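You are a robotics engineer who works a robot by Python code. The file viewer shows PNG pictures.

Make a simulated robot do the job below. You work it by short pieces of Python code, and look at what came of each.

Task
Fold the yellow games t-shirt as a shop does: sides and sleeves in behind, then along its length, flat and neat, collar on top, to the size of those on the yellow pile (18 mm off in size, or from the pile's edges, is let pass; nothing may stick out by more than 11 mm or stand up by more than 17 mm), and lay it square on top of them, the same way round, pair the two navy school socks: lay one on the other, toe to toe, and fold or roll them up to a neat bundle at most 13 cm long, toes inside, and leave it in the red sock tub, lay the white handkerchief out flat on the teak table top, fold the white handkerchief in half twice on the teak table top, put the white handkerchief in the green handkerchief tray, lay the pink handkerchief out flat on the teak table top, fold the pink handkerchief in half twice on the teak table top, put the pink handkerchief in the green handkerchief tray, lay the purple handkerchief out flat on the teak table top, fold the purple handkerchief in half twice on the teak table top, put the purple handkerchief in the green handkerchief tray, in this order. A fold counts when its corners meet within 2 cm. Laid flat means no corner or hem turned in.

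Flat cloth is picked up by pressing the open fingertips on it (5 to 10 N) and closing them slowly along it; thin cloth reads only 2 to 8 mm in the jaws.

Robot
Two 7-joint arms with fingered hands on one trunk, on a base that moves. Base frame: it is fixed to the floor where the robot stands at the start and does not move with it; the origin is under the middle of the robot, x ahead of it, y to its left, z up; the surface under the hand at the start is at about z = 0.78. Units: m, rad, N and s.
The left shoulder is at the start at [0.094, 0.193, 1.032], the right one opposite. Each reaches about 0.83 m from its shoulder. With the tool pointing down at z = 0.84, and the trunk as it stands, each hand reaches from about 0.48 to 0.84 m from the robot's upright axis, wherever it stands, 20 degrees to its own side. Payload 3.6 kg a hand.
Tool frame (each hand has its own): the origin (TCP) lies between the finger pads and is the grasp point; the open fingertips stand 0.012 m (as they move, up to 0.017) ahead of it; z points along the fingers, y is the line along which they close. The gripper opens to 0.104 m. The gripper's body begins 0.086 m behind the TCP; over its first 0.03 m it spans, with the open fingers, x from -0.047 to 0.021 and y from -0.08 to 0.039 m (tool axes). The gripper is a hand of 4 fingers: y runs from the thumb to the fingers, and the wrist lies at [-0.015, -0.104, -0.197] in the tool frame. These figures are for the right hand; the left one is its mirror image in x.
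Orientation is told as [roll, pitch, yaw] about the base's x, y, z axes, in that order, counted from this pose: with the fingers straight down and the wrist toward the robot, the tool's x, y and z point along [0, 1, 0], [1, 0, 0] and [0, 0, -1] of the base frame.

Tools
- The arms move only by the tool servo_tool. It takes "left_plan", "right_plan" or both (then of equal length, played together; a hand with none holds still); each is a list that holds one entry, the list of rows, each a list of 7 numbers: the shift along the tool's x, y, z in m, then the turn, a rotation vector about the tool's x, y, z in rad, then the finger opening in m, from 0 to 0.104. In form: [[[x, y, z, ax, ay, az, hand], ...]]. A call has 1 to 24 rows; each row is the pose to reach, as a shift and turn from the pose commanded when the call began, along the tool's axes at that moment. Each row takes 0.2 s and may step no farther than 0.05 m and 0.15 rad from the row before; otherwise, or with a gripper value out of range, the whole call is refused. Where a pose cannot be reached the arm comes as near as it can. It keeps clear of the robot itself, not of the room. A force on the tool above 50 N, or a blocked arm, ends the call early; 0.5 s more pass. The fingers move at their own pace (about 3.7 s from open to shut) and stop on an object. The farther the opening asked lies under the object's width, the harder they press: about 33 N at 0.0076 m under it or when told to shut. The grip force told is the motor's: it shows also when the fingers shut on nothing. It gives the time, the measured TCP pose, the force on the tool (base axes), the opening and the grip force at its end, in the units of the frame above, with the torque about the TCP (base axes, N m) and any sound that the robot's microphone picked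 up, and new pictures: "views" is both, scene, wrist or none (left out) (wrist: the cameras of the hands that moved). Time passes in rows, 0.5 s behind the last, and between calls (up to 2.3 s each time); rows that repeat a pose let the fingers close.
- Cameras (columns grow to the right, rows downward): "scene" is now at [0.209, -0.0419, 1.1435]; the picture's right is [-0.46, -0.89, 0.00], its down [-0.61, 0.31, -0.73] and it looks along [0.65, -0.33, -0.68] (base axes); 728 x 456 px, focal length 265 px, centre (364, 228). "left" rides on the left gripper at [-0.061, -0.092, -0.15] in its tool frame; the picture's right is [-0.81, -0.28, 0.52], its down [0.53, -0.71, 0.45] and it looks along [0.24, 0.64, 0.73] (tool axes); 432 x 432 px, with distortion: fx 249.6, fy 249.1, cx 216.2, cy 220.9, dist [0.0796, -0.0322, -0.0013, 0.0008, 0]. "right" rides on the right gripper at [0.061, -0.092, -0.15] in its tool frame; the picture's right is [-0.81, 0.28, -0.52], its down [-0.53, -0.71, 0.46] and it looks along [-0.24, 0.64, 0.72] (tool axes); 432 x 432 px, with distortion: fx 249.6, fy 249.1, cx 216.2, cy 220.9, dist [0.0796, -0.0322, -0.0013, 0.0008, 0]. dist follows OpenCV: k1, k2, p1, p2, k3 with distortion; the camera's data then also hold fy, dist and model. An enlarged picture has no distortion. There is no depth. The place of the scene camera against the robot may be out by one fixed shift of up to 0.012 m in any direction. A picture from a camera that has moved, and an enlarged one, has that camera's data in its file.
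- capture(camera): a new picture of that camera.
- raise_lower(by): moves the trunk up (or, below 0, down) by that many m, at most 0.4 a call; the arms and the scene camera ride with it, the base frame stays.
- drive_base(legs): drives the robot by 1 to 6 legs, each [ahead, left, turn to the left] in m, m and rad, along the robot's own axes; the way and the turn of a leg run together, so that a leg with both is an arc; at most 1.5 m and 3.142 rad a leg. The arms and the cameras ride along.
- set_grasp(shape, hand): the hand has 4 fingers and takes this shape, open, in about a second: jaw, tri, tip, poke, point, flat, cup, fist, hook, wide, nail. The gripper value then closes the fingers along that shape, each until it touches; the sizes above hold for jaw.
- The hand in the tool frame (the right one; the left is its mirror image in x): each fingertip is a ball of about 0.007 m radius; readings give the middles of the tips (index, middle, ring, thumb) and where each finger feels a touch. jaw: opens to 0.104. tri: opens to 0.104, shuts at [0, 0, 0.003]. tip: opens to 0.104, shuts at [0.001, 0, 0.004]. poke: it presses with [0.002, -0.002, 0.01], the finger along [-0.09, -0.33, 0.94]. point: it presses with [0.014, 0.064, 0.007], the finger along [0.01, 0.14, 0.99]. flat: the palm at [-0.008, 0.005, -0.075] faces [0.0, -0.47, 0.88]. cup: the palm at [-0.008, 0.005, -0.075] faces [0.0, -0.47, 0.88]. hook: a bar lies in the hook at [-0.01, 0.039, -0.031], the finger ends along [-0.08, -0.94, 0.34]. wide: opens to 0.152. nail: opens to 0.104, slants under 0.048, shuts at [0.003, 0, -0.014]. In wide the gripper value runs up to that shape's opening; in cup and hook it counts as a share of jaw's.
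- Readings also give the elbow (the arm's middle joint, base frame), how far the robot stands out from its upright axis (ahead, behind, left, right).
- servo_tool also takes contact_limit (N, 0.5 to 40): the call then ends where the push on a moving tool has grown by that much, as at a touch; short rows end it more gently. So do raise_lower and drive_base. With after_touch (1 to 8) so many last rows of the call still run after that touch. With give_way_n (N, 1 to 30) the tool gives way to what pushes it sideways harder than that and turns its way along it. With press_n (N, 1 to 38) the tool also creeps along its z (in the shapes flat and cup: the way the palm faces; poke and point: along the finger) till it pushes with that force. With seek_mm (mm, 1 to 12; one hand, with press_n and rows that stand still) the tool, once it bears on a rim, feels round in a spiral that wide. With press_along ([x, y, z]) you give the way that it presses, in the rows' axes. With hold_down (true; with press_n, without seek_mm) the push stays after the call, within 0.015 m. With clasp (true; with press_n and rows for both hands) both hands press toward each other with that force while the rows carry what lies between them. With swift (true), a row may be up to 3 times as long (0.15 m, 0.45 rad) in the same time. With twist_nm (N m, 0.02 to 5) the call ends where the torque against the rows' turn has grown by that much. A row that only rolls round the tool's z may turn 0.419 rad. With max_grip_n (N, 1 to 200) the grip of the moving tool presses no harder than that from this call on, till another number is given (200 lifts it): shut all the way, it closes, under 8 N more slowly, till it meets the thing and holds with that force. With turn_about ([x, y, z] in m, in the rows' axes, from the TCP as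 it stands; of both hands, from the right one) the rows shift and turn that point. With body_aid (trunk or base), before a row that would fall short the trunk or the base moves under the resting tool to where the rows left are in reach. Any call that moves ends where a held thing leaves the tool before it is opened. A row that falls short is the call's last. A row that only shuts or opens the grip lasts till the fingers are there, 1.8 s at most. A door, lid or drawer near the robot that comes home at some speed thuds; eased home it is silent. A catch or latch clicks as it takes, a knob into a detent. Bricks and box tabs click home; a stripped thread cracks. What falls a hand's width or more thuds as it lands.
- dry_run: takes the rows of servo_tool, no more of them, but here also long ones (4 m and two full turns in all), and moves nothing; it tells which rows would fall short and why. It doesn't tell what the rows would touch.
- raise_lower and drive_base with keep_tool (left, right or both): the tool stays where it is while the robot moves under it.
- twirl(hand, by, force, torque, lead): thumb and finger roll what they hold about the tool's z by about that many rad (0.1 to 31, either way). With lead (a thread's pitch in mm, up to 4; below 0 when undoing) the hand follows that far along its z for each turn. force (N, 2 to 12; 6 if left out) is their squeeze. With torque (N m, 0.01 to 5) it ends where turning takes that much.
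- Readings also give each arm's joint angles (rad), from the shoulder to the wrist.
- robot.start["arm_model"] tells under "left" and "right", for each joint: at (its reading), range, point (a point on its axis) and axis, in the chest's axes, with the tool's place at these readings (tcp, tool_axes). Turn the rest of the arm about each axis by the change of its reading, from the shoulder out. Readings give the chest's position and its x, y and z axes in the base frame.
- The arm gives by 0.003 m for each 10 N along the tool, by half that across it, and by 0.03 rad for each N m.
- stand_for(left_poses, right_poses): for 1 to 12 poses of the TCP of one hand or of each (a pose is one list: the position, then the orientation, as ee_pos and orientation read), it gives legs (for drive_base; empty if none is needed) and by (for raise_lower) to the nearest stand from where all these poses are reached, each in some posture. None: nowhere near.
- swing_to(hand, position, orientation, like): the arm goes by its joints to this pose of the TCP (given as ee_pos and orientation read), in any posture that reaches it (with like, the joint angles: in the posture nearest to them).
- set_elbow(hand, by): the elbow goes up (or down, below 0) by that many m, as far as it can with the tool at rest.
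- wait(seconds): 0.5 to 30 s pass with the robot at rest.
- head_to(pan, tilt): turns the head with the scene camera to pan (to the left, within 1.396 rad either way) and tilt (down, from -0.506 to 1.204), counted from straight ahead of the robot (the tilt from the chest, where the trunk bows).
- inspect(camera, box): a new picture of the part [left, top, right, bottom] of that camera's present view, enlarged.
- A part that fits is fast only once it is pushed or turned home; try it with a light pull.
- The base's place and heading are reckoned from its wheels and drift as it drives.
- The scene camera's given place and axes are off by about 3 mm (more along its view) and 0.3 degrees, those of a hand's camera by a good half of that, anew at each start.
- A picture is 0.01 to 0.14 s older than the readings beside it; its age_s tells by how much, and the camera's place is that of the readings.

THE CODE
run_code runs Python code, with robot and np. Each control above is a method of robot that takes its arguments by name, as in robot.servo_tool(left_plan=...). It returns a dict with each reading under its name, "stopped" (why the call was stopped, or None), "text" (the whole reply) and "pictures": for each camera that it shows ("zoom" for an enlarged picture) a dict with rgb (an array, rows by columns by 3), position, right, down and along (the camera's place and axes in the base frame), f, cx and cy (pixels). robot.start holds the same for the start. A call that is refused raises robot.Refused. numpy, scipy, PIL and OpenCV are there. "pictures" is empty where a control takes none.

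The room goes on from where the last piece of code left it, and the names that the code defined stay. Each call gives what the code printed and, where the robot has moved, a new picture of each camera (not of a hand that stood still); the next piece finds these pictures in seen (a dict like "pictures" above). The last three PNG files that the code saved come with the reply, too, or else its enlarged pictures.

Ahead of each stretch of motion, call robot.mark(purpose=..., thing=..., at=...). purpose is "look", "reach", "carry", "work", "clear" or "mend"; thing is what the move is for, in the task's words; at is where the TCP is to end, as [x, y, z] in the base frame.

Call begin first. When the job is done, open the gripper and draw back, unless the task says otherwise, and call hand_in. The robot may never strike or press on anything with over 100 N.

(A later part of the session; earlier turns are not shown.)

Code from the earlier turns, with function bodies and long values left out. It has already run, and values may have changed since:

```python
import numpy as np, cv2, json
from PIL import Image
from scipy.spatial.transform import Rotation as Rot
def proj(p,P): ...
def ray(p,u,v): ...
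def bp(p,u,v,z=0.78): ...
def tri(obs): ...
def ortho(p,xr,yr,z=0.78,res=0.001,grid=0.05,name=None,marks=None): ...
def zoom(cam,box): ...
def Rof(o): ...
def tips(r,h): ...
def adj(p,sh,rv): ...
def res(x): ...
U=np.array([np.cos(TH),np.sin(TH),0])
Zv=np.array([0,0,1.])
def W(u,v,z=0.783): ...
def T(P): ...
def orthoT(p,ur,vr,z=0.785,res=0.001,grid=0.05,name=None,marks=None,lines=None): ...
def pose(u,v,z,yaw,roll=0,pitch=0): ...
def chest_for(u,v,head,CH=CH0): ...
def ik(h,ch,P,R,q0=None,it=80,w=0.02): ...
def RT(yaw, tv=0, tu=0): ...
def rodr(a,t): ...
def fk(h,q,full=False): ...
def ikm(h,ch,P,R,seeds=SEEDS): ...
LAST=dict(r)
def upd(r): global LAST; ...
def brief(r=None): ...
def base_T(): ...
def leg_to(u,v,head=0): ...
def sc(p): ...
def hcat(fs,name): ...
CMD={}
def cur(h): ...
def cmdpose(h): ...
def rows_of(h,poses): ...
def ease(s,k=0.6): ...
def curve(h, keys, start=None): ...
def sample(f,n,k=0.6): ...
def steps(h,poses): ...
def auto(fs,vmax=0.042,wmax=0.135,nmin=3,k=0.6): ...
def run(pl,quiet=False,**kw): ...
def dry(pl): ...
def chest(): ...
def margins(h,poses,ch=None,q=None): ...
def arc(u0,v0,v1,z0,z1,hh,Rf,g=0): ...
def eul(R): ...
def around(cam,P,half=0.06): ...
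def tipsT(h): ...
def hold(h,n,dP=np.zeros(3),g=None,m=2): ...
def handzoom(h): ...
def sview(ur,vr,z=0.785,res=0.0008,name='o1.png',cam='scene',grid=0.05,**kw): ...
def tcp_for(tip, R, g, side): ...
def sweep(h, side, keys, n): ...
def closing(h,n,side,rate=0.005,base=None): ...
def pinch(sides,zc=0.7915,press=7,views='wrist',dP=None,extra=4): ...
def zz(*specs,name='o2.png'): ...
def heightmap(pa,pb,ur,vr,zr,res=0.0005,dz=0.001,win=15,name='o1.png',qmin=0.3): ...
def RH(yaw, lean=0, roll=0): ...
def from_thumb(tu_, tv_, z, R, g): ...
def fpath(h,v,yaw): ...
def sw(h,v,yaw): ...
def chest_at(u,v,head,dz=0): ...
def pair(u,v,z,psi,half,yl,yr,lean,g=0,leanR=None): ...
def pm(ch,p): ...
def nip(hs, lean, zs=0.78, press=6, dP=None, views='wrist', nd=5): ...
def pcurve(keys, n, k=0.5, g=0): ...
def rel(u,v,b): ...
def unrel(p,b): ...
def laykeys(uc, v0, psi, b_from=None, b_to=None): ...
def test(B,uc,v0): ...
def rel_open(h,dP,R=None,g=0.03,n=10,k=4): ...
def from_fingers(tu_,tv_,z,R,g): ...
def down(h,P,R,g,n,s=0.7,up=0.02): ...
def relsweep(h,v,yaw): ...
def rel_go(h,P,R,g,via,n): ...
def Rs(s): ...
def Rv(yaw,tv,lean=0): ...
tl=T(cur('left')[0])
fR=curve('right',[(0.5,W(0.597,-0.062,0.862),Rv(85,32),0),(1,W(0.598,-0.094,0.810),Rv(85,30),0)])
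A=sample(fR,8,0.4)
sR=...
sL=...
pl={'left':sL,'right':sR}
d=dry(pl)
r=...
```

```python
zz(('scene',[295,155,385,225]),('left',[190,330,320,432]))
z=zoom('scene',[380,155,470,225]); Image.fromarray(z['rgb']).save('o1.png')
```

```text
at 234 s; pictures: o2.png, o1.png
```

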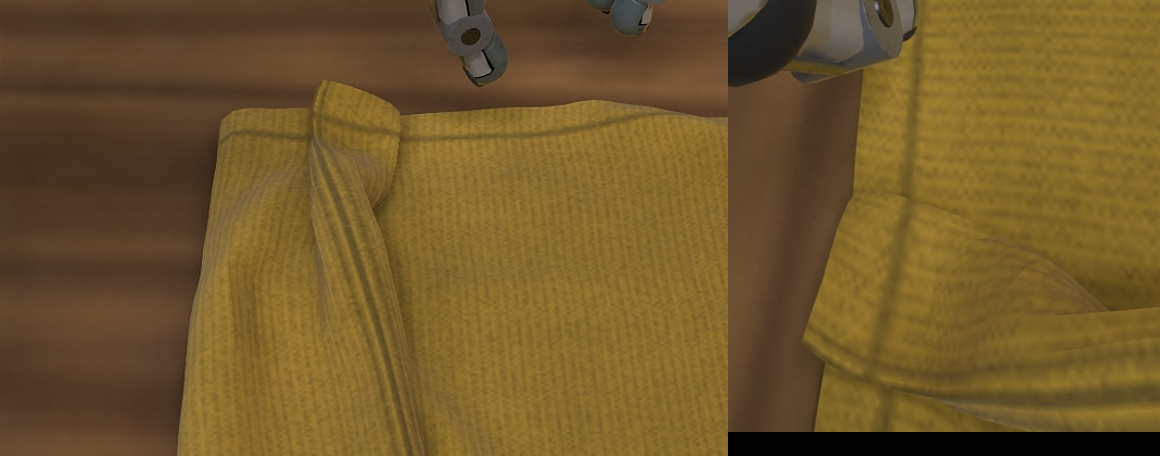

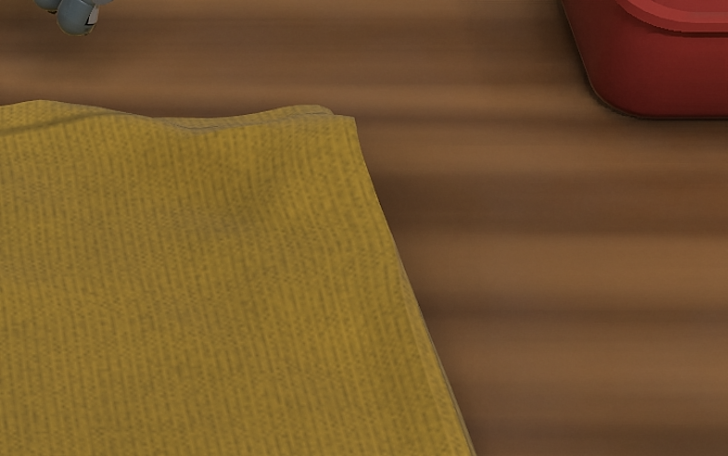

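```python
gH=0.034; gS=0.034
RL=RH(-90,0); RR=RH(72,0)
PL=from_fingers(0.574,-0.256,0.812,RL,gS); PR=from_thumb(0.918,-0.200,0.812,RR,gH)
Rb=RH(-66,0)
fL=curve('left',[(0.2,from_fingers(0.94,0.02,0.84,Rb,0.016),Rb,0.016),(0.36,from_fingers(0.938,0.047,0.812,Rb,0.016),Rb,0.016),(0.46,from_fingers(0.94,0.032,0.800,Rb,0.016),Rb,0.016),(0.85,from_fingers(0.942,-0.035,0.799,Rb,0.016),Rb,0.016),(1,from_fingers(0.93,-0.05,0.835,Rb,0.016),Rb,0.016)])
A=[fL((i+1)/14) for i in range(14)]
fR=curve('right',[(1,W(0.70,-0.30,0.90),RH(80,0),gH)])
robot.mark(purpose='work',thing='yellow games t-shirt',at=list(A[-1][0]))
pl={'left':A,'right':sample(fR,14)}
fL=curve('left',[(0.35,W(0.72,-0.04,0.885),RH(-80,0),gS),(0.8,PL+W(0.0,0.03,0.045),RL,gS),(1,PL,RL,gS)],start=A[-1])
fR=curve('right',[(0.3,W(0.80,-0.27,0.89),RH(76,0),gH),(0.75,PR+W(-0.01,-0.01,0.04),RR,gH),(1,PR,RR,gH)],start=pl['right'][-1])
pl2={'left':sample(fL,17,0.4),'right':sample(fR,17,0.4)}
print(margins('left',pl['left']+pl2['left']),margins('right',pl['right']+pl2['right']))
d=dry({h:pl[h]+pl2[h] for h in pl})
if 'short' not in d['text']:
    r=run(pl,quiet=True)
    robot.mark(purpose='reach',thing='yellow games t-shirt',at=list(PL))
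    r=run(pl2,views='both')
    orthoT(r['pictures']['left'],(0.5,0.66),(-0.31,-0.15),z=0.788,res=0.0004,grid=0.02,name='a.png',marks=tipsT('left'))
    orthoT(r['pictures']['right'],(0.84,1.0),(-0.25,0.08),z=0.786,res=0.0004,grid=0.02,name='b.png',marks=tipsT('right'))
    hcat(['a.png','b.png'],'o1.png')
```

```text
[0.67, 0.71, 0.71, 0.7, 0.68, 0.64, 0.62, 0.6, 0.58, 0.56, 0.55, 0.55, 0.57, 0.61, 0.71, 0.78, 0.77, 0.77, 0.78, 0.65, 0.54, 0.44, 0.37, 0.35, 0.36, 0.39, 0.43, 0.46, 0.49, 0.52, 0.55] [0.27, 0.28, 0.3, 0.32, 0.35, 0.38, 0.42, 0.45, 0.49, 0.53, 0.56, 0.59, 0.61, 0.63, 0.68, 0.67, 0.66, 0.66, 0.66, 0.66, 0.66, 0.66, 0.67, 0.67, 0.68, 0.69, 0.7, 0.69, 0.65, 0.62, 0.6]
every row is in reach
left fingertips at the last pose, as now bent (base frame): [[0.477, -0.401, 0.811], [0.494, -0.406, 0.811], [0.51, -0.41, 0.814], [0.498, -0.35, 0.812]]
right fingertips at the last pose, as now bent (base frame): [[0.852, -0.397, 0.811], [0.866, -0.406, 0.811], [0.88, -0.415, 0.815], [0.832, -0.44, 0.812]]
t 241.0 stopped None
  left T [ 0.5727 -0.2307  0.8175] ori [ -0.4   0.1 -90.3] F [0.0, -0.2, 0.2] open 0.0342 grip 0.0 q [1.983, 0.162, -1.733, 1.972, 1.154, -0.843, 0.351]
  right T [ 0.9252 -0.1771  0.8155] ori [-0.1 -0.2 72.1] F [-0.2, -0.5, 0.8] open 0.0328 grip 0.1 q [1.927, 0.36, -1.405, 0.651, 1.963, -1.138, -1.136]
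  > left joints allow a turn about the tool's z of: [1.571, -1.745]
  > right joints allow a turn about the tool's z of: [2.618, 0.0]
  err left [-0.0013  0.0013  0.002 ] 0.009
  err right [-0.0002  0.0001  0.    ] 0.005
at 241 s; pictures: scene, right, left, o1.png
```

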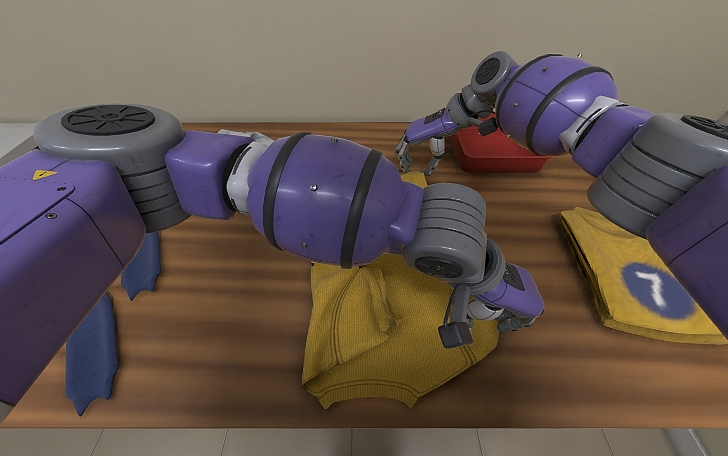

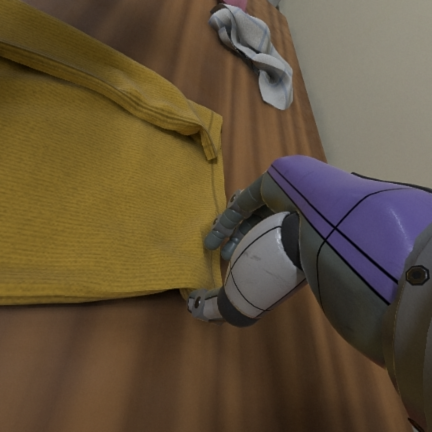

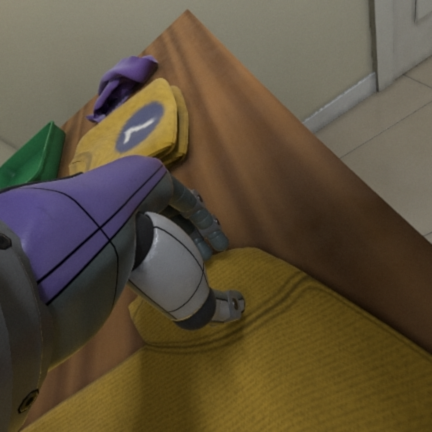

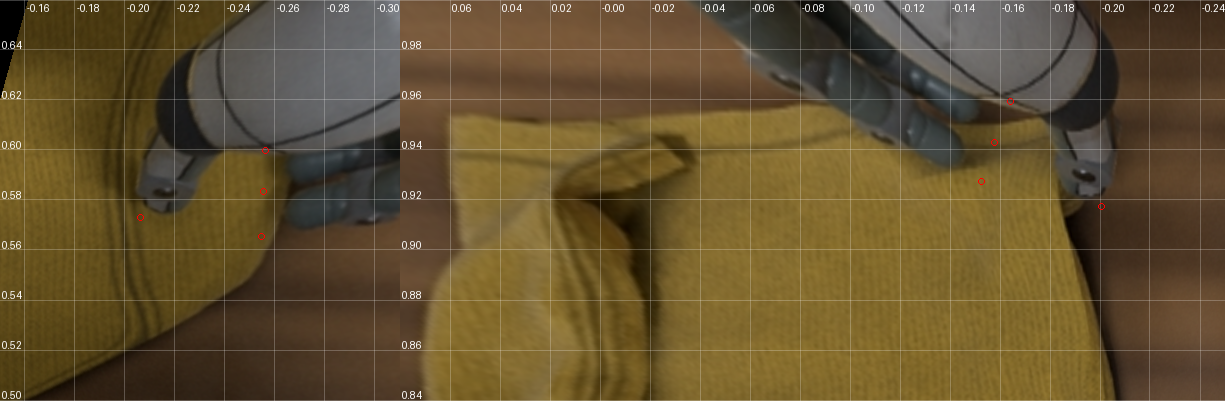

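```python
Q1=zoom('right',[60,50,260,250]); Q2=zoom('right',[110,230,250,340]); Q3=sc(zoom('scene',[370,150,460,210]))
```

```text
at 241 s; pictures: 295_zoom.png, 296_zoom.png, 297_zoom.png
```

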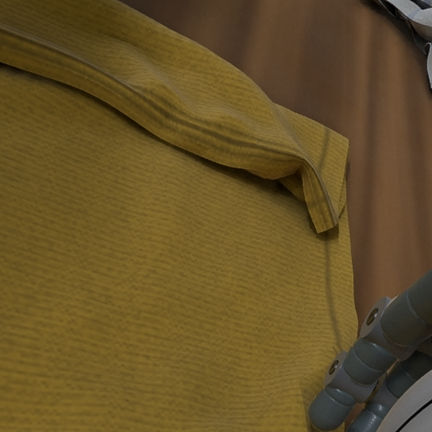

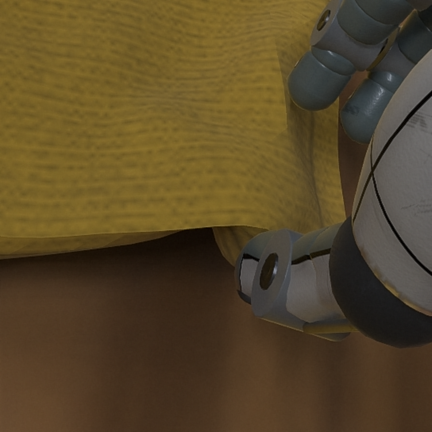

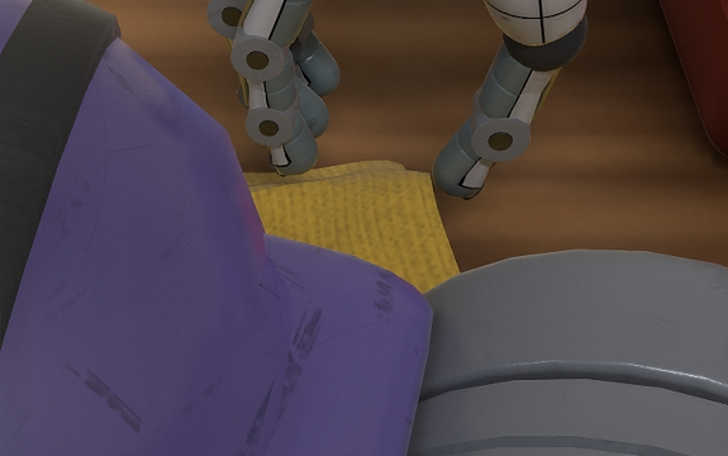

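```python
print('scene corner',np.round(T(bp(Q3,433,176,z=0.788)),4),np.round(T(bp(Q3,433,176,z=0.797)),4),' edge',np.round(T(bp(Q3,458,268,z=0.788)),4))
for z_ in(0.786,0.792,0.798): print(z_,np.round(T(bp(Q2,215,228,z=z_)),4),np.round(T(bp(Q2,0,258,z=z_)),4))
orthoT(seen['right'],(0.62,1.0),(-0.26,0.12),z=0.792,res=0.0006,grid=0.02,name='o1.png',marks=tipsT('right'))
```

```text
scene corner [ 0.9497 -0.2042  0.788 ] [ 0.939  -0.2011  0.797 ]  edge [ 0.9067 -0.2055  0.788 ]
0.786 [ 0.9145 -0.1854  0.786 ] [ 0.866  -0.2003  0.786 ]
0.792 [ 0.9119 -0.1875  0.792 ] [ 0.8651 -0.2019  0.792 ]
0.798 [ 0.9094 -0.1895  0.798 ] [ 0.8642 -0.2034  0.798 ]
at 241 s; pictures: o1.png
```

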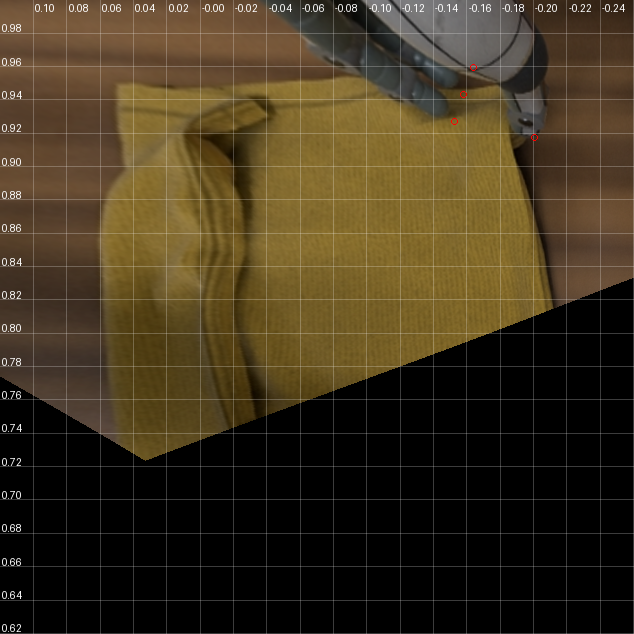

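```python
def pinch2(spec,press=7,views='both',n0=6):
    # spec: hand -> (side,dP(xy),z)
    pl={}; n=max(int(np.ceil(LAST[h+'_opening']/0.005)) for h in spec)+3
    for h,(sd,dxy,z) in spec.items():
        P,R=cur(h); d=dxy+Zv*(z-P[2]); m=n0-2
        pl[h]=[(P+dxy*min(1,(i+1)/(m*0.5))+Zv*d[2]*min(1,((i+1)/m)**1.5),R,CMD[h]) for i in range(n0)]+closing(h,n,sd,base=(P+d,R))
    return run(pl,views=views,**({'press_n':press} if press else {}))
robot.mark(purpose='work',thing='yellow games t-shirt',at=list(W(0.578,-0.10,0.82)))
r=pinch2({'left':(-1,W(0.001,0.001,0),0.7915),'right':(+1,W(-0.031,0.004,0),0.7915)},n0=7)
print(np.round(tipsT('left'),4),np.round(tipsT('right'),4))
orthoT(r['pictures']['left'],(0.46,0.8),(-0.3,0.0),z=0.788,res=0.0007,grid=0.02,name='a.png',marks=tipsT('left'))
orthoT(r['pictures']['right'],(0.66,1.0),(-0.26,0.12),z=0.79,res=0.0007,grid=0.02,name='b.png',marks=tipsT('right'))
hcat(['a.png','b.png'],'o1.png')
z=sview((0.44,1.0),(-0.33,0.2),z=0.788,res=0.0008,name='o2.png')
```

```text
t 244.9 stopped None
  left T [ 0.5743 -0.2088  0.7932] ori [ -0.3  -0.5 -90.3] F [0.8, -2.7, 9.8] open 0.0036 grip 33.4 q [1.927, 0.239, -1.766, 2.004, 1.093, -0.806, 0.321]
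  right T [ 0.898  -0.1614  0.7941] ori [-0.3 -0.5 72. ] F [-0.7, -1.1, 6.7] open 0.0062 grip 32.8 q [1.862, 0.463, -1.41, 0.922, 1.89, -1.03, -0.991]
  > left joints allow a turn about the tool's z of: [2.094, -2.443]
  > right joints allow a turn about the tool's z of: [2.793, -0.349]
  err left [ 0.0005 -0.0013  0.0017] 0.011
  err right [-0.0001 -0.      0.0026] 0.006
[[ 0.5674 -0.2202  0.789 ]
 [ 0.5853 -0.214   0.7923]
 [ 0.6019 -0.213   0.7917]
 [ 0.5724 -0.2101  0.7938]] [[ 0.8959 -0.1483  0.7899]
 [ 0.9104 -0.157   0.7923]
 [ 0.9266 -0.1638  0.7934]
 [ 0.8967 -0.1615  0.7952]]
at 246 s; pictures: scene, right, left, o1.png, o2.png
```

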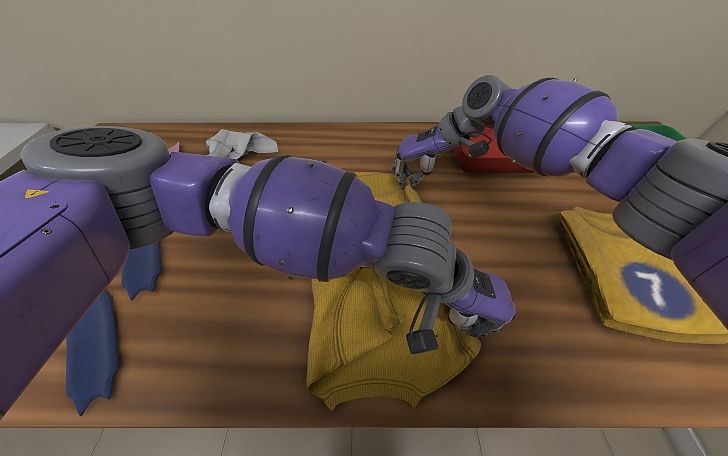

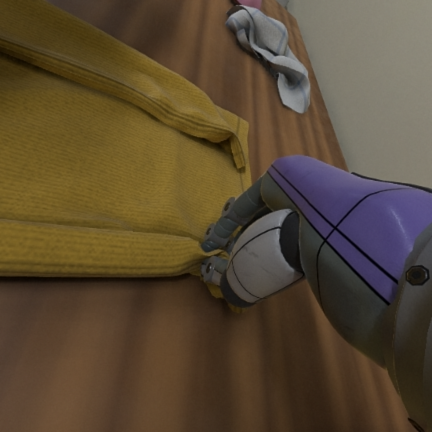

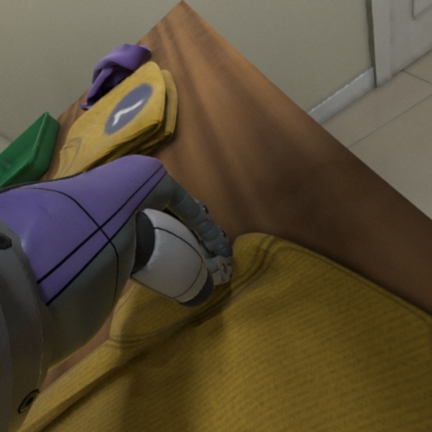

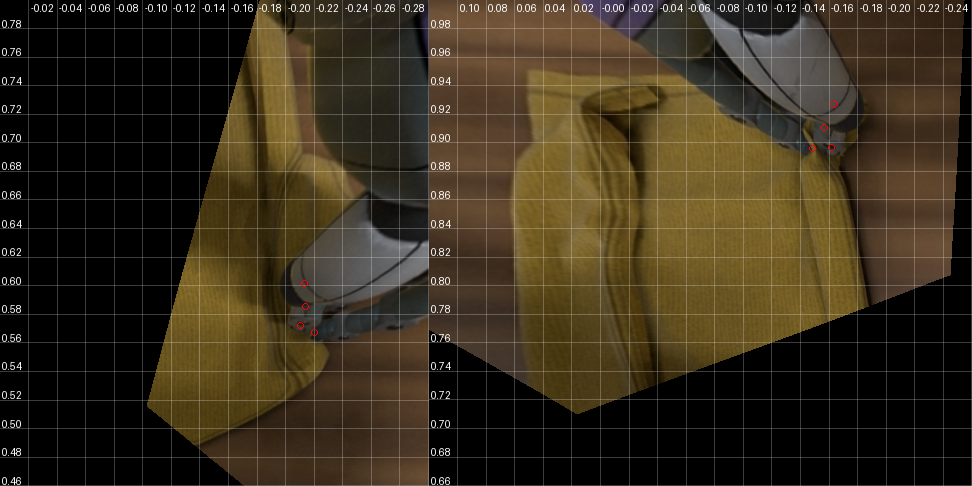

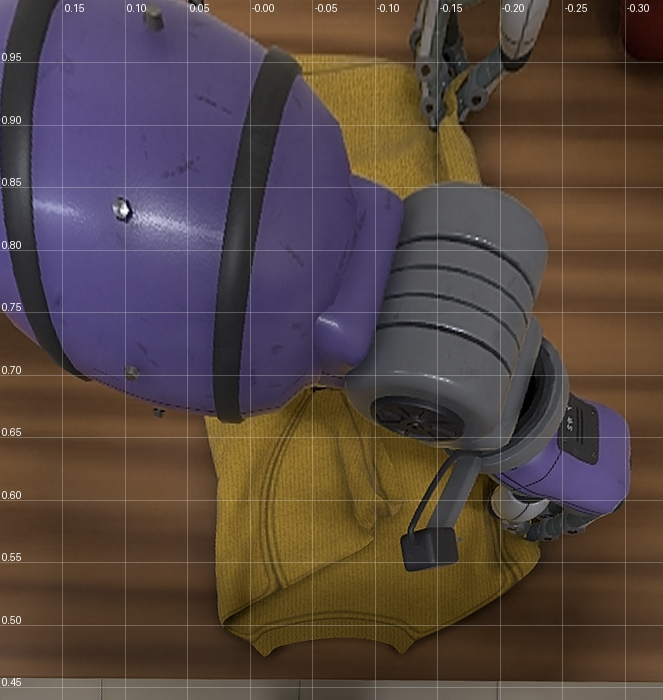

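```python
tl=T(cur('left')[0]); tr=T(cur('right')[0])
pl={'left':sample(arc(tl[0],tl[1],-0.118,tl[2],0.820,0.028,lambda s:RH(-90,40*s)),12,0.4),'right':sample(arc(tr[0],tr[1],-0.127,tr[2],0.815,0.016,lambda s:RH(72,-10*s)),12,0.4)}
d=dry(pl)
if 'short' not in d['text']:
    r=run(pl,views='both')
    z=sview((0.44,1.0),(-0.28,0.15),z=0.788,res=0.0008,name='o1.png'); Image.fromarray(z['rgb']).save('o2.png')
```

```text
every row is in reach
left fingertips at the last pose, as now bent (base frame): [[0.512, -0.277, 0.823], [0.53, -0.274, 0.821], [0.548, -0.278, 0.821], [0.52, -0.266, 0.821]]
right fingertips at the last pose, as now bent (base frame): [[0.83, -0.35, 0.807], [0.843, -0.364, 0.808], [0.857, -0.376, 0.811], [0.829, -0.363, 0.814]]
t 248.2 stopped None
  left T [ 0.5747 -0.1166  0.82  ] ori [ -0.3 -39.3 -89.6] F [0.0, -0.3, 0.1] open 0.0 grip 32.8 q [2.033, 0.754, -2.227, 2.173, 1.133, 0.29, -0.075]
  right T [ 0.8987 -0.1268  0.8127] ori [ 0.4 10.4 71.9] F [-0.7, -0.3, 0.7] open 0.0014 grip 33.0 q [1.965, 0.291, -1.501, 0.813, 1.778, -1.147, -0.822]
  > left joints allow a turn about the tool's z of: [2.793, -0.175]
  > right joints allow a turn about the tool's z of: [2.443, -0.175]
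  err left [0.0004 0.0014 0.    ] 0.013
  err right [ 0.0007  0.0002 -0.0023] 0.01
at 248 s; pictures: scene, right, left, o1.png, o2.png
```

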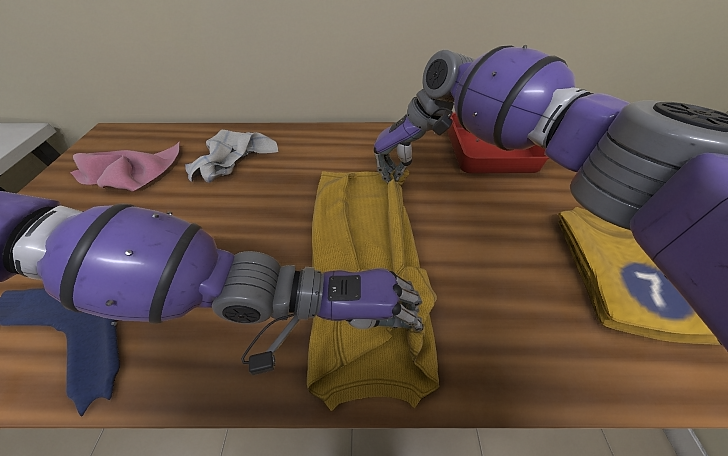

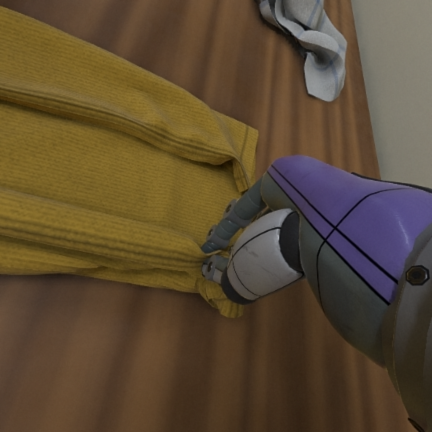

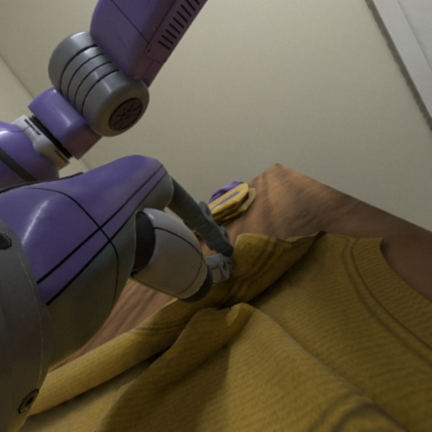

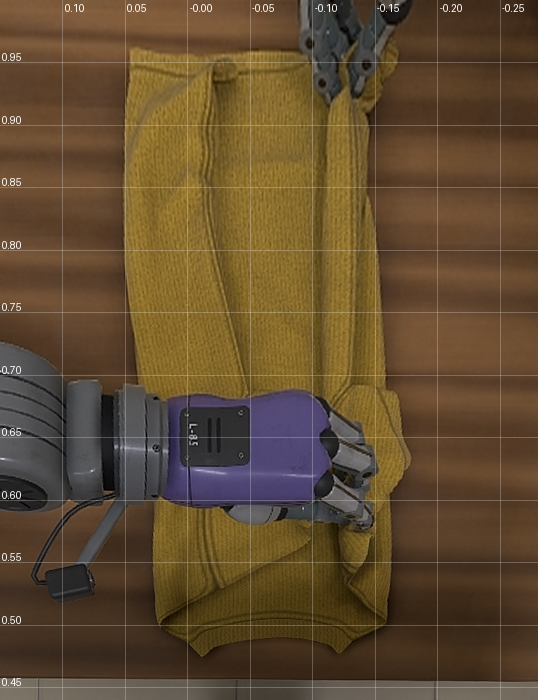

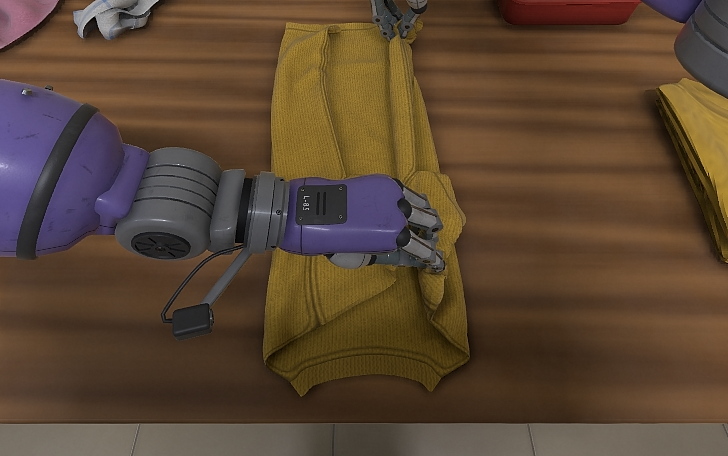

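```python
sL=sweep('left',+1,[(2/14,0.576,-0.127,0.821,RH(-90,36),0.013),(6/14,0.582,-0.120,0.811,RH(-90,14),0.03),(11/14,0.595,-0.05,0.809,RH(-92,5),0.036),(1,0.595,-0.03,0.84,RH(-92,10),0.036)],14)
sR=sweep('right',-1,[(2/14,0.896,-0.136,0.811,RH(72,-8),0.013),(6/14,0.898,-0.127,0.803,RH(70,0),0.03),(11/14,0.905,-0.062,0.800,RH(64,8),0.036),(1,0.905,-0.055,0.835,RH(62,8),0.036)],14)
sL+=sample(curve('left',[(1,W(0.60,0.09,0.88),RH(-85,10),0.03)],start=sL[-1]),6,0.4)
sR+=sample(curve('right',[(1,W(0.91,-0.17,0.86),RH(64,5),0.02)],start=sR[-1]),6,0.4)
pl={'left':sL,'right':sR}
d=dry(pl)
robot.mark(purpose='clear',thing='yellow games t-shirt',at=list(sL[-1][0]))
if 'short' not in d['text']:
    r=run(pl,views='both')
    z=sview((0.44,1.0),(-0.28,0.15),z=0.79,res=0.0008,name='o1.png'); Image.fromarray(z['rgb']).save('o2.png')
```

```text
every row is in reach
left fingertips at the last pose, as now bent (base frame): [[0.592, -0.086, 0.875], [0.614, -0.078, 0.878], [0.629, -0.08, 0.879], [0.6, -0.076, 0.879]]
right fingertips at the last pose, as now bent (base frame): [[0.835, -0.395, 0.856], [0.843, -0.413, 0.859], [0.853, -0.425, 0.86], [0.83, -0.407, 0.861]]
t 252.8 stopped None
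  left T [0.6001 0.0897 0.8797] ori [  0.3 -10.4 -85.3] F [-0.1, -0.4, 0.0] open 0.031 grip 0.1 q [2.196, 1.408, -1.836, 2.321, 2.035, -0.763, -0.862]
  right T [ 0.9097 -0.1703  0.8605] ori [-0.4 -5.  64.5] F [-0.3, -0.4, 0.5] open 0.0187 grip 0.1 q [1.923, 0.564, -1.36, 1.066, 1.859, -1.002, -0.792]
  > left joints allow a turn about the tool's z of: [3.142, -0.349]
  > right joints allow a turn about the tool's z of: [2.793, -0.524]
  err left [ 0.0001 -0.0003 -0.0003] 0.009
  err right [-0.0003 -0.0003  0.0005] 0.01
at 253 s; pictures: scene, right, left, o1.png, o2.png
```

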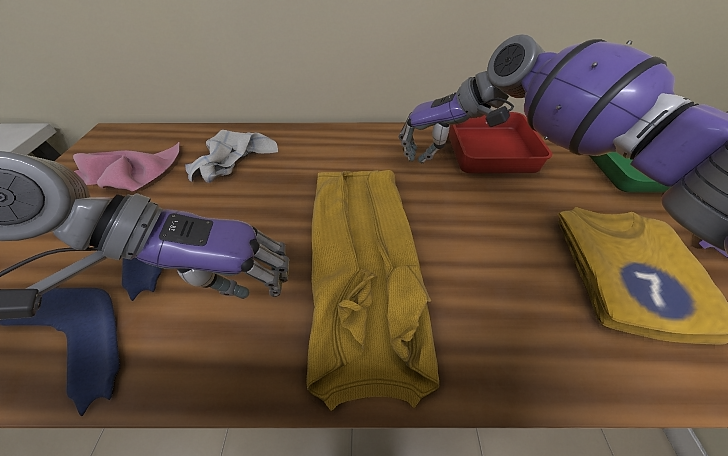

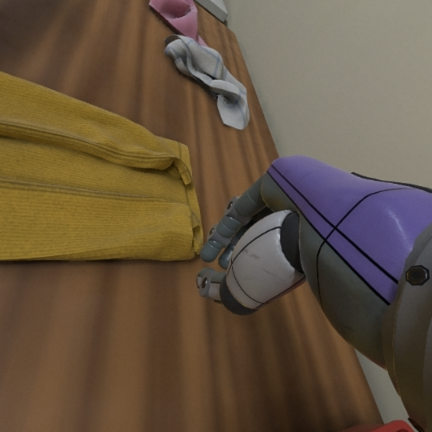

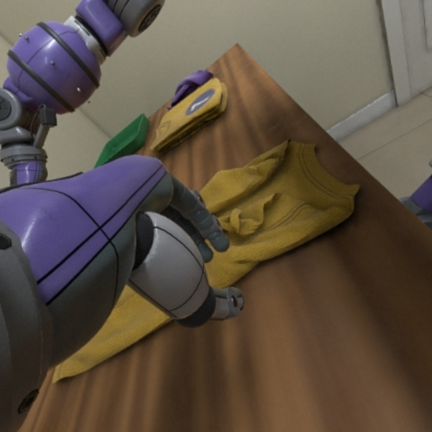

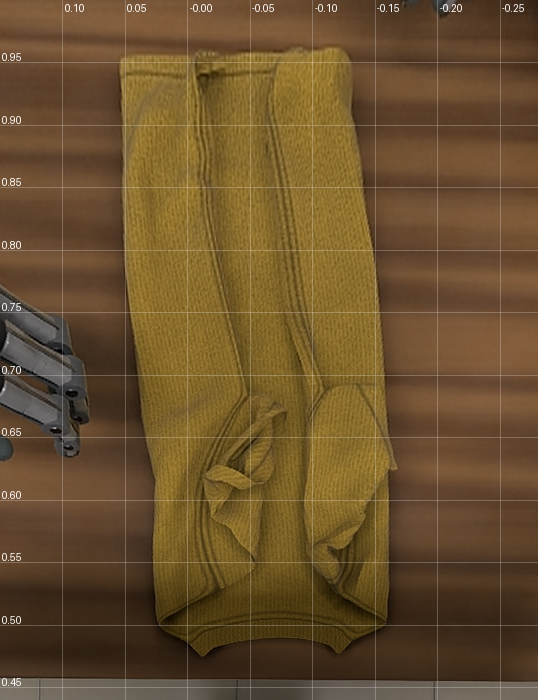

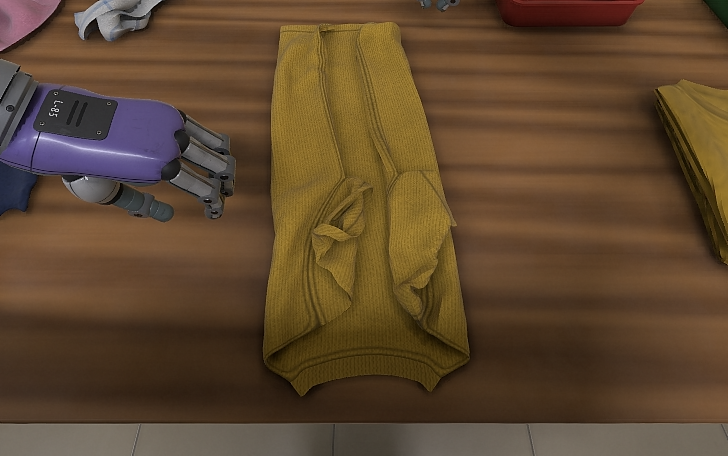

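```python
Q1=sc(zoom('scene',[315,255,455,375])); Q2=zoom('left',[190,150,310,270])
orthoT(Q1,(0.5,0.72),(-0.19,0.05),z=0.80,res=0.0003,grid=0.02,name='o1.png')
Image.fromarray(Q1['rgb']).save('o2.png'); Image.fromarray(Q2['rgb']).save('o3.png')
```

```text
at 253 s; pictures: o1.png, o2.png, o3.png
```

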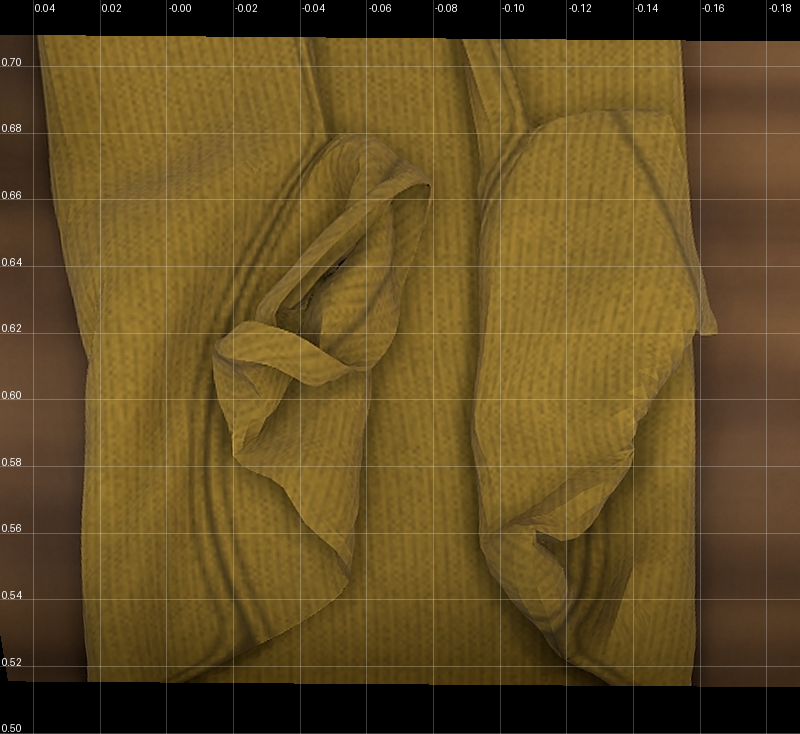

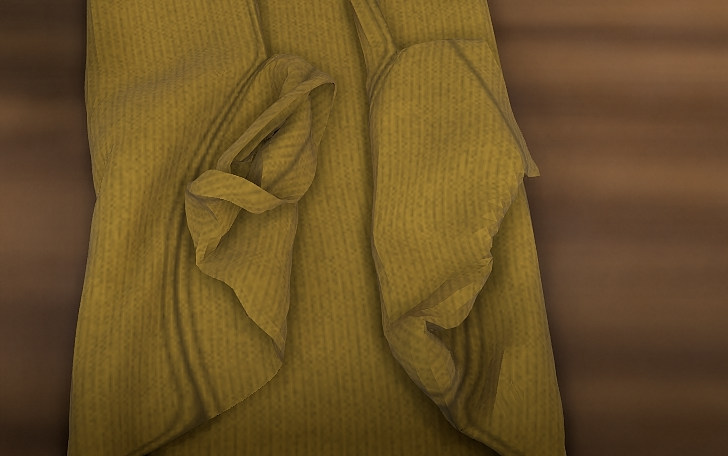

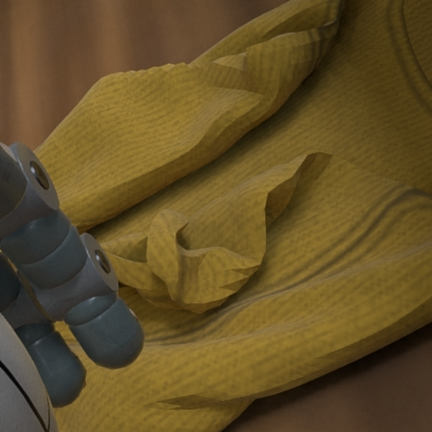

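```python
for k,a,b in [('L foldtip',(278,372),(330,155)),('L corner',(186,190),(183,305)),('L rimtop',(262,212),(165,212)),('L seam kink',(198,265),(260,265)),('R cuff tip',(538,175),(105,77)),('R kink',(492,258),(195,63)),('R notch',(428,322),(245,55))]:
    X,e=tri([(Q1,*a),(Q2,*b)]); print(k,np.round(T(X),4),np.round(e,4))
Hh,Q=heightmap(Q1,Q2,(0.5,0.68),(-0.18,0.04),(0.778,0.825),res=0.0005,qmin=0.35)
```

```text
L foldtip [ 0.5445 -0.0528  0.7905] [0.0004 0.0004]
L corner [ 0.6121 -0.0141  0.7992] [0.0027 0.0027]
L rimtop [ 0.6017 -0.0467  0.8109] [0.0009 0.0009]
L seam kink [ 0.5834 -0.0199  0.7923] [0.0022 0.0022]
R cuff tip [ 0.6169 -0.163   0.8055] [0.0008 0.0008]
R kink [ 0.5798 -0.1391  0.8016] [0.0044 0.0044]
R notch [ 0.5559 -0.1102  0.809 ] [0.0019 0.0019]
at 253 s; pictures: o1.png
```

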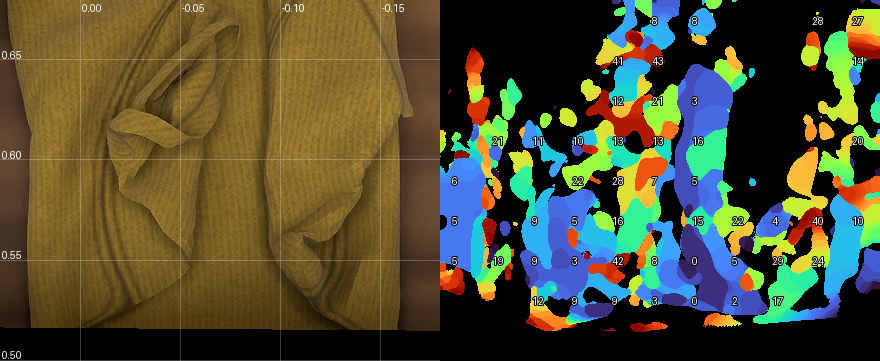

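```python
gl=0.028; gr=0.028
RL=RH(-90,3); RR=RH(90,8)
PL=W(0.607,-0.016,0.8025); PR=from_thumb(0.643,-0.174,0.799,RR,gr)
fL=curve('left',[(0.35,W(0.605,0.03,0.87),RH(-90,5),gl),(0.75,PL+Zv*0.035,RL,gl),(1,PL,RL,gl)])
fR=curve('right',[(0.45,W(0.72,-0.19,0.885),RH(82,8),gr),(0.8,PR+Zv*0.035,RR,gr),(1,PR,RR,gr)])
app={'left':sample(fL,14,0.5),'right':sample(fR,14,0.5)}
nx={'left':[(W(0.60,0.085,0.83),RH(-90,25),0),(W(0.60,0.085,0.83),RH(-90,25),0)],'right':[(W(0.645,-0.1,0.84),RR,0),(W(0.645,-0.04,0.815),RH(90,0),0)]}
print(steps('right',app['right']),margins('left',app['left']+nx['left']),margins('right',app['right']+nx['right']))
d=dry({h:app[h]+nx[h] for h in app})
robot.mark(purpose='mend',thing='yellow games t-shirt',at=list(PL))
if 'short' not in d['text']:
    r=run(app,quiet=True)
    r=run({'left':closing('left',9,0),'right':closing('right',9,+1)},views='both')
    zz(('left',[140,150,360,370]),('right',[70,150,290,370]))
```

```text
(np.float64(0.03401496384320138), np.float64(0.06124364303928682)) [0.19, 0.19, 0.19, 0.19, 0.2, 0.2, 0.21, 0.22, 0.23, 0.24, 0.25, 0.26, 0.27, 0.28, 0.39, 0.39] [0.92, 0.88, 0.86, 0.85, 0.75, 0.65, 0.57, 0.47, 0.4, 0.38, 0.39, 0.41, 0.42, 0.43, 0.39, 0.46]
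every row is in reach
left fingertips at the last pose, as now bent (base frame): [[0.589, -0.099, 0.835], [0.606, -0.103, 0.835], [0.622, -0.107, 0.839], [0.606, -0.061, 0.817]]
right fingertips at the last pose, as now bent (base frame): [[0.609, -0.196, 0.813], [0.626, -0.198, 0.813], [0.643, -0.201, 0.815], [0.607, -0.222, 0.814]]
t 258.4 stopped None
  left T [ 0.6076 -0.0163  0.8023] ori [  0.   -2.9 -90.1] F [0.0, -0.2, 0.4] open 0.0034 grip 33.2 q [2.157, 0.88, -2.014, 2.234, 1.52, -0.55, -0.314]
  right T [ 0.6427 -0.1434  0.8057] ori [ 0.1 -7.8 89.8] F [-0.4, 0.0, 0.7] open 0.0 grip 33.2 q [1.691, 1.049, -1.452, 2.093, 1.756, -0.806, -0.754]
  > left joints allow a turn about the tool's z of: [3.316, 0.0]
  > right joints allow a turn about the tool's z of: [2.793, -2.967]
  err left [0.0002 0.0002 0.0002] 0.0
  err right [ 0.0001 -0.0004 -0.0004] 0.002
at 259 s; pictures: scene, right, left, o2.png
```

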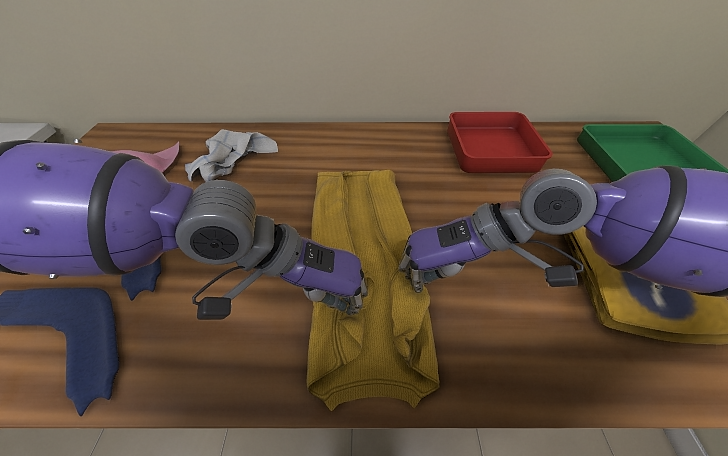

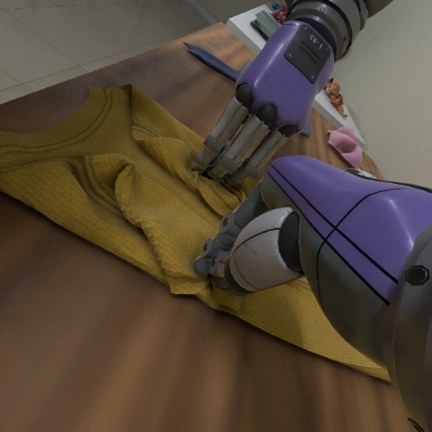

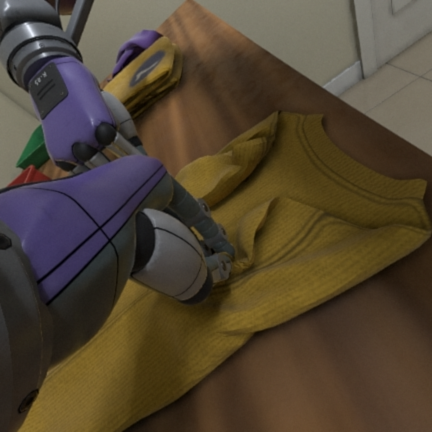

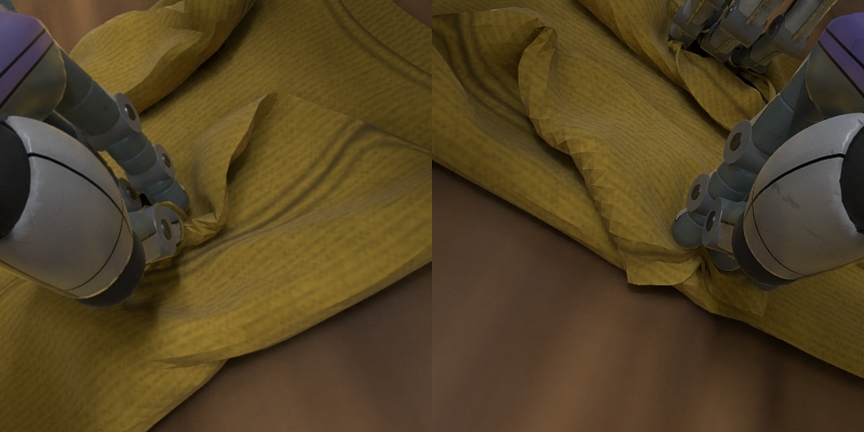

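```python
z=sview((0.44,1.0),(-0.28,0.18),res=0.0007,name='o1.png')
Image.fromarray(z['rgb']).save('o3.png')
zz(('left',[0,0,432,432]),('right',[0,0,432,432]))
print(brief(LAST))
```

```text
t 258.4 stopped None
  left T [ 0.6076 -0.0163  0.8023] ori [  0.   -2.9 -90.1] F [0.0, -0.2, 0.4] open 0.0034 grip 33.2 q [2.157, 0.88, -2.014, 2.234, 1.52, -0.55, -0.314]
  right T [ 0.6427 -0.1434  0.8057] ori [ 0.1 -7.8 89.8] F [-0.4, 0.0, 0.7] open 0.0 grip 33.2 q [1.691, 1.049, -1.452, 2.093, 1.756, -0.806, -0.754]
  > left joints allow a turn about the tool's z of: [3.316, 0.0]
  > right joints allow a turn about the tool's z of: [2.793, -2.967]
None
at 259 s; pictures: o1.png, o3.png, o2.png
```

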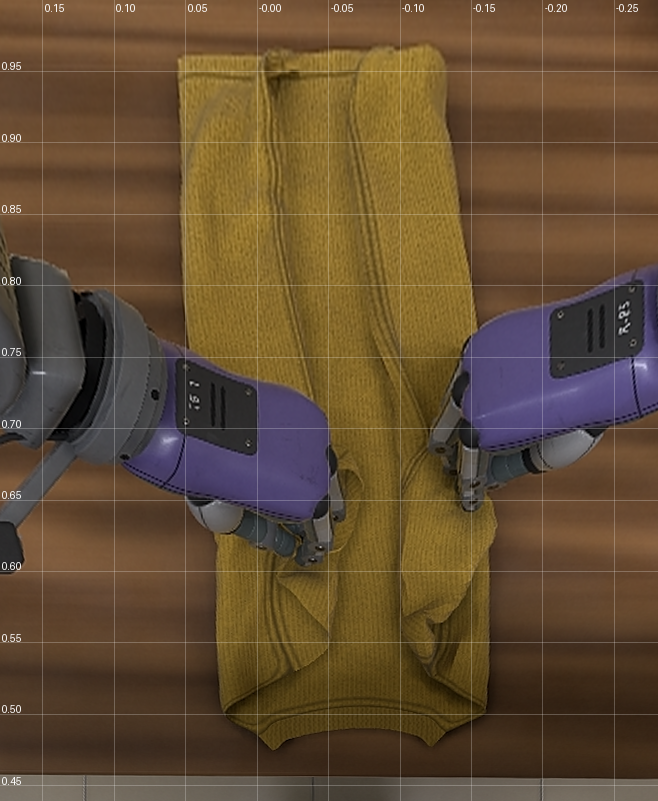

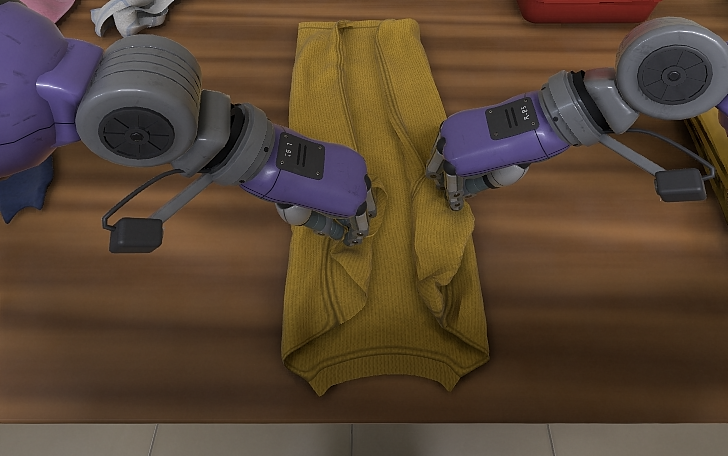

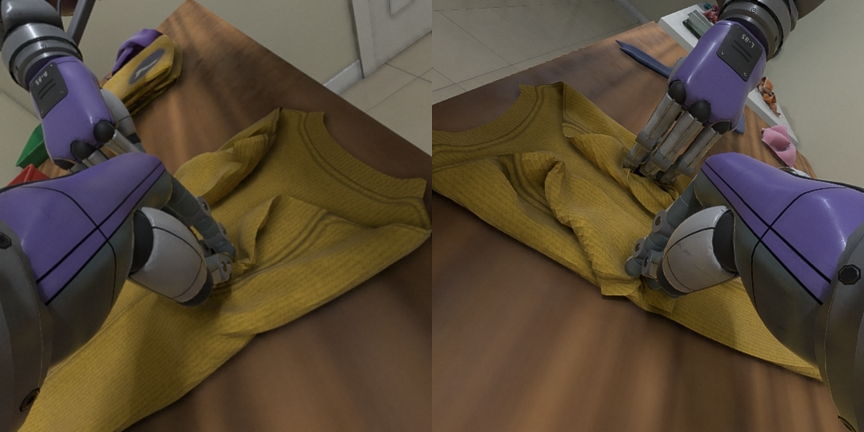

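```python
zz(('right',[140,200,280,340]),('left',[160,180,300,320]))
z=zoom('scene',[310,180,450,300]); Image.fromarray(z['rgb']).save('o3.png')
print(tipsT('left'),tipsT('right'))
print(LAST['text'])
```

```text
[array([ 0.60013996, -0.03100491,  0.7986449 ]), array([ 0.61756045, -0.02041456,  0.80080612]), array([ 0.63606191, -0.01967985,  0.80216862]), array([ 0.60616526, -0.01791711,  0.80418432])] [array([ 0.63604158, -0.14409688,  0.80259184]), array([ 0.65274479, -0.1431469 ,  0.80259526]), array([ 0.67104274, -0.1455092 ,  0.80537276]), array([ 0.64316887, -0.13874488,  0.80755247])]
time_s: 258.4
left_ee_pos: [0.5808, -0.1791, 0.8023]
left_orientation: [0.0, -0.051, -1.845]
left_contact_force: [0.0, -0.2, 0.4]
left_mean force: [-0.08, -0.28, 0.34]
left_ft_torque: [0.03, -0.03, 0.01]
left_opening: 0.0034
left_gripper_force: 33.2
left_shape: jaw
left_fingertips: [[-0.0074, 0.0145, 0.0044], [0.01, 0.004, 0.0017], [0.0285, 0.0033, 0.0003], [-0.0014, 0.0017, -0.0018]]
left_joint angles: [2.157, 0.88, -2.014, 2.234, 1.52, -0.55, -0.314]
left_elbow: [0.625, 0.197, 1.098]
right_ee_pos: [0.5805, -0.311, 0.8057]
right_orientation: [0.002, -0.136, 1.295]
right_contact_force: [-0.4, 0.0, 0.7]
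right_mean force: [-0.4, -0.13, 0.76]
right_ft_torque: [-0.04, -0.07, -0.03]
right_opening: 0.0
right_gripper_force: 33.2
right_shape: jaw
right_fingertips: [[0.0067, -0.0011, 0.003], [-0.01, -0.0001, 0.0031], [-0.0283, -0.002, 0.0], [-0.0004, 0.0049, -0.0012]]
right_joint angles: [1.691, 1.049, -1.452, 2.093, 1.756, -0.806, -0.754]
right_elbow: [0.337, -0.62, 1.031]
left joints allow a turn about the tool's z of: [3.316, 0.0]
right joints allow a turn about the tool's z of: [2.793, -2.967]
trunk travel left (down, up): [-0.338, 0.199]
robot x, y, heading: [0.2264, -0.1201, -0.274]
stands out: [0.46, 0.28, 0.49, 0.52]
chest position: [0.2845, -0.1389, 1.1162]
chest axes: [[0.813, -0.2303, -0.5348], [0.2726, 0.9621, 0.0], [0.5146, -0.1458, 0.8449]]
head pan, tilt: [0.0, 0.902]
at 259 s; pictures: o2.png, o3.png
```

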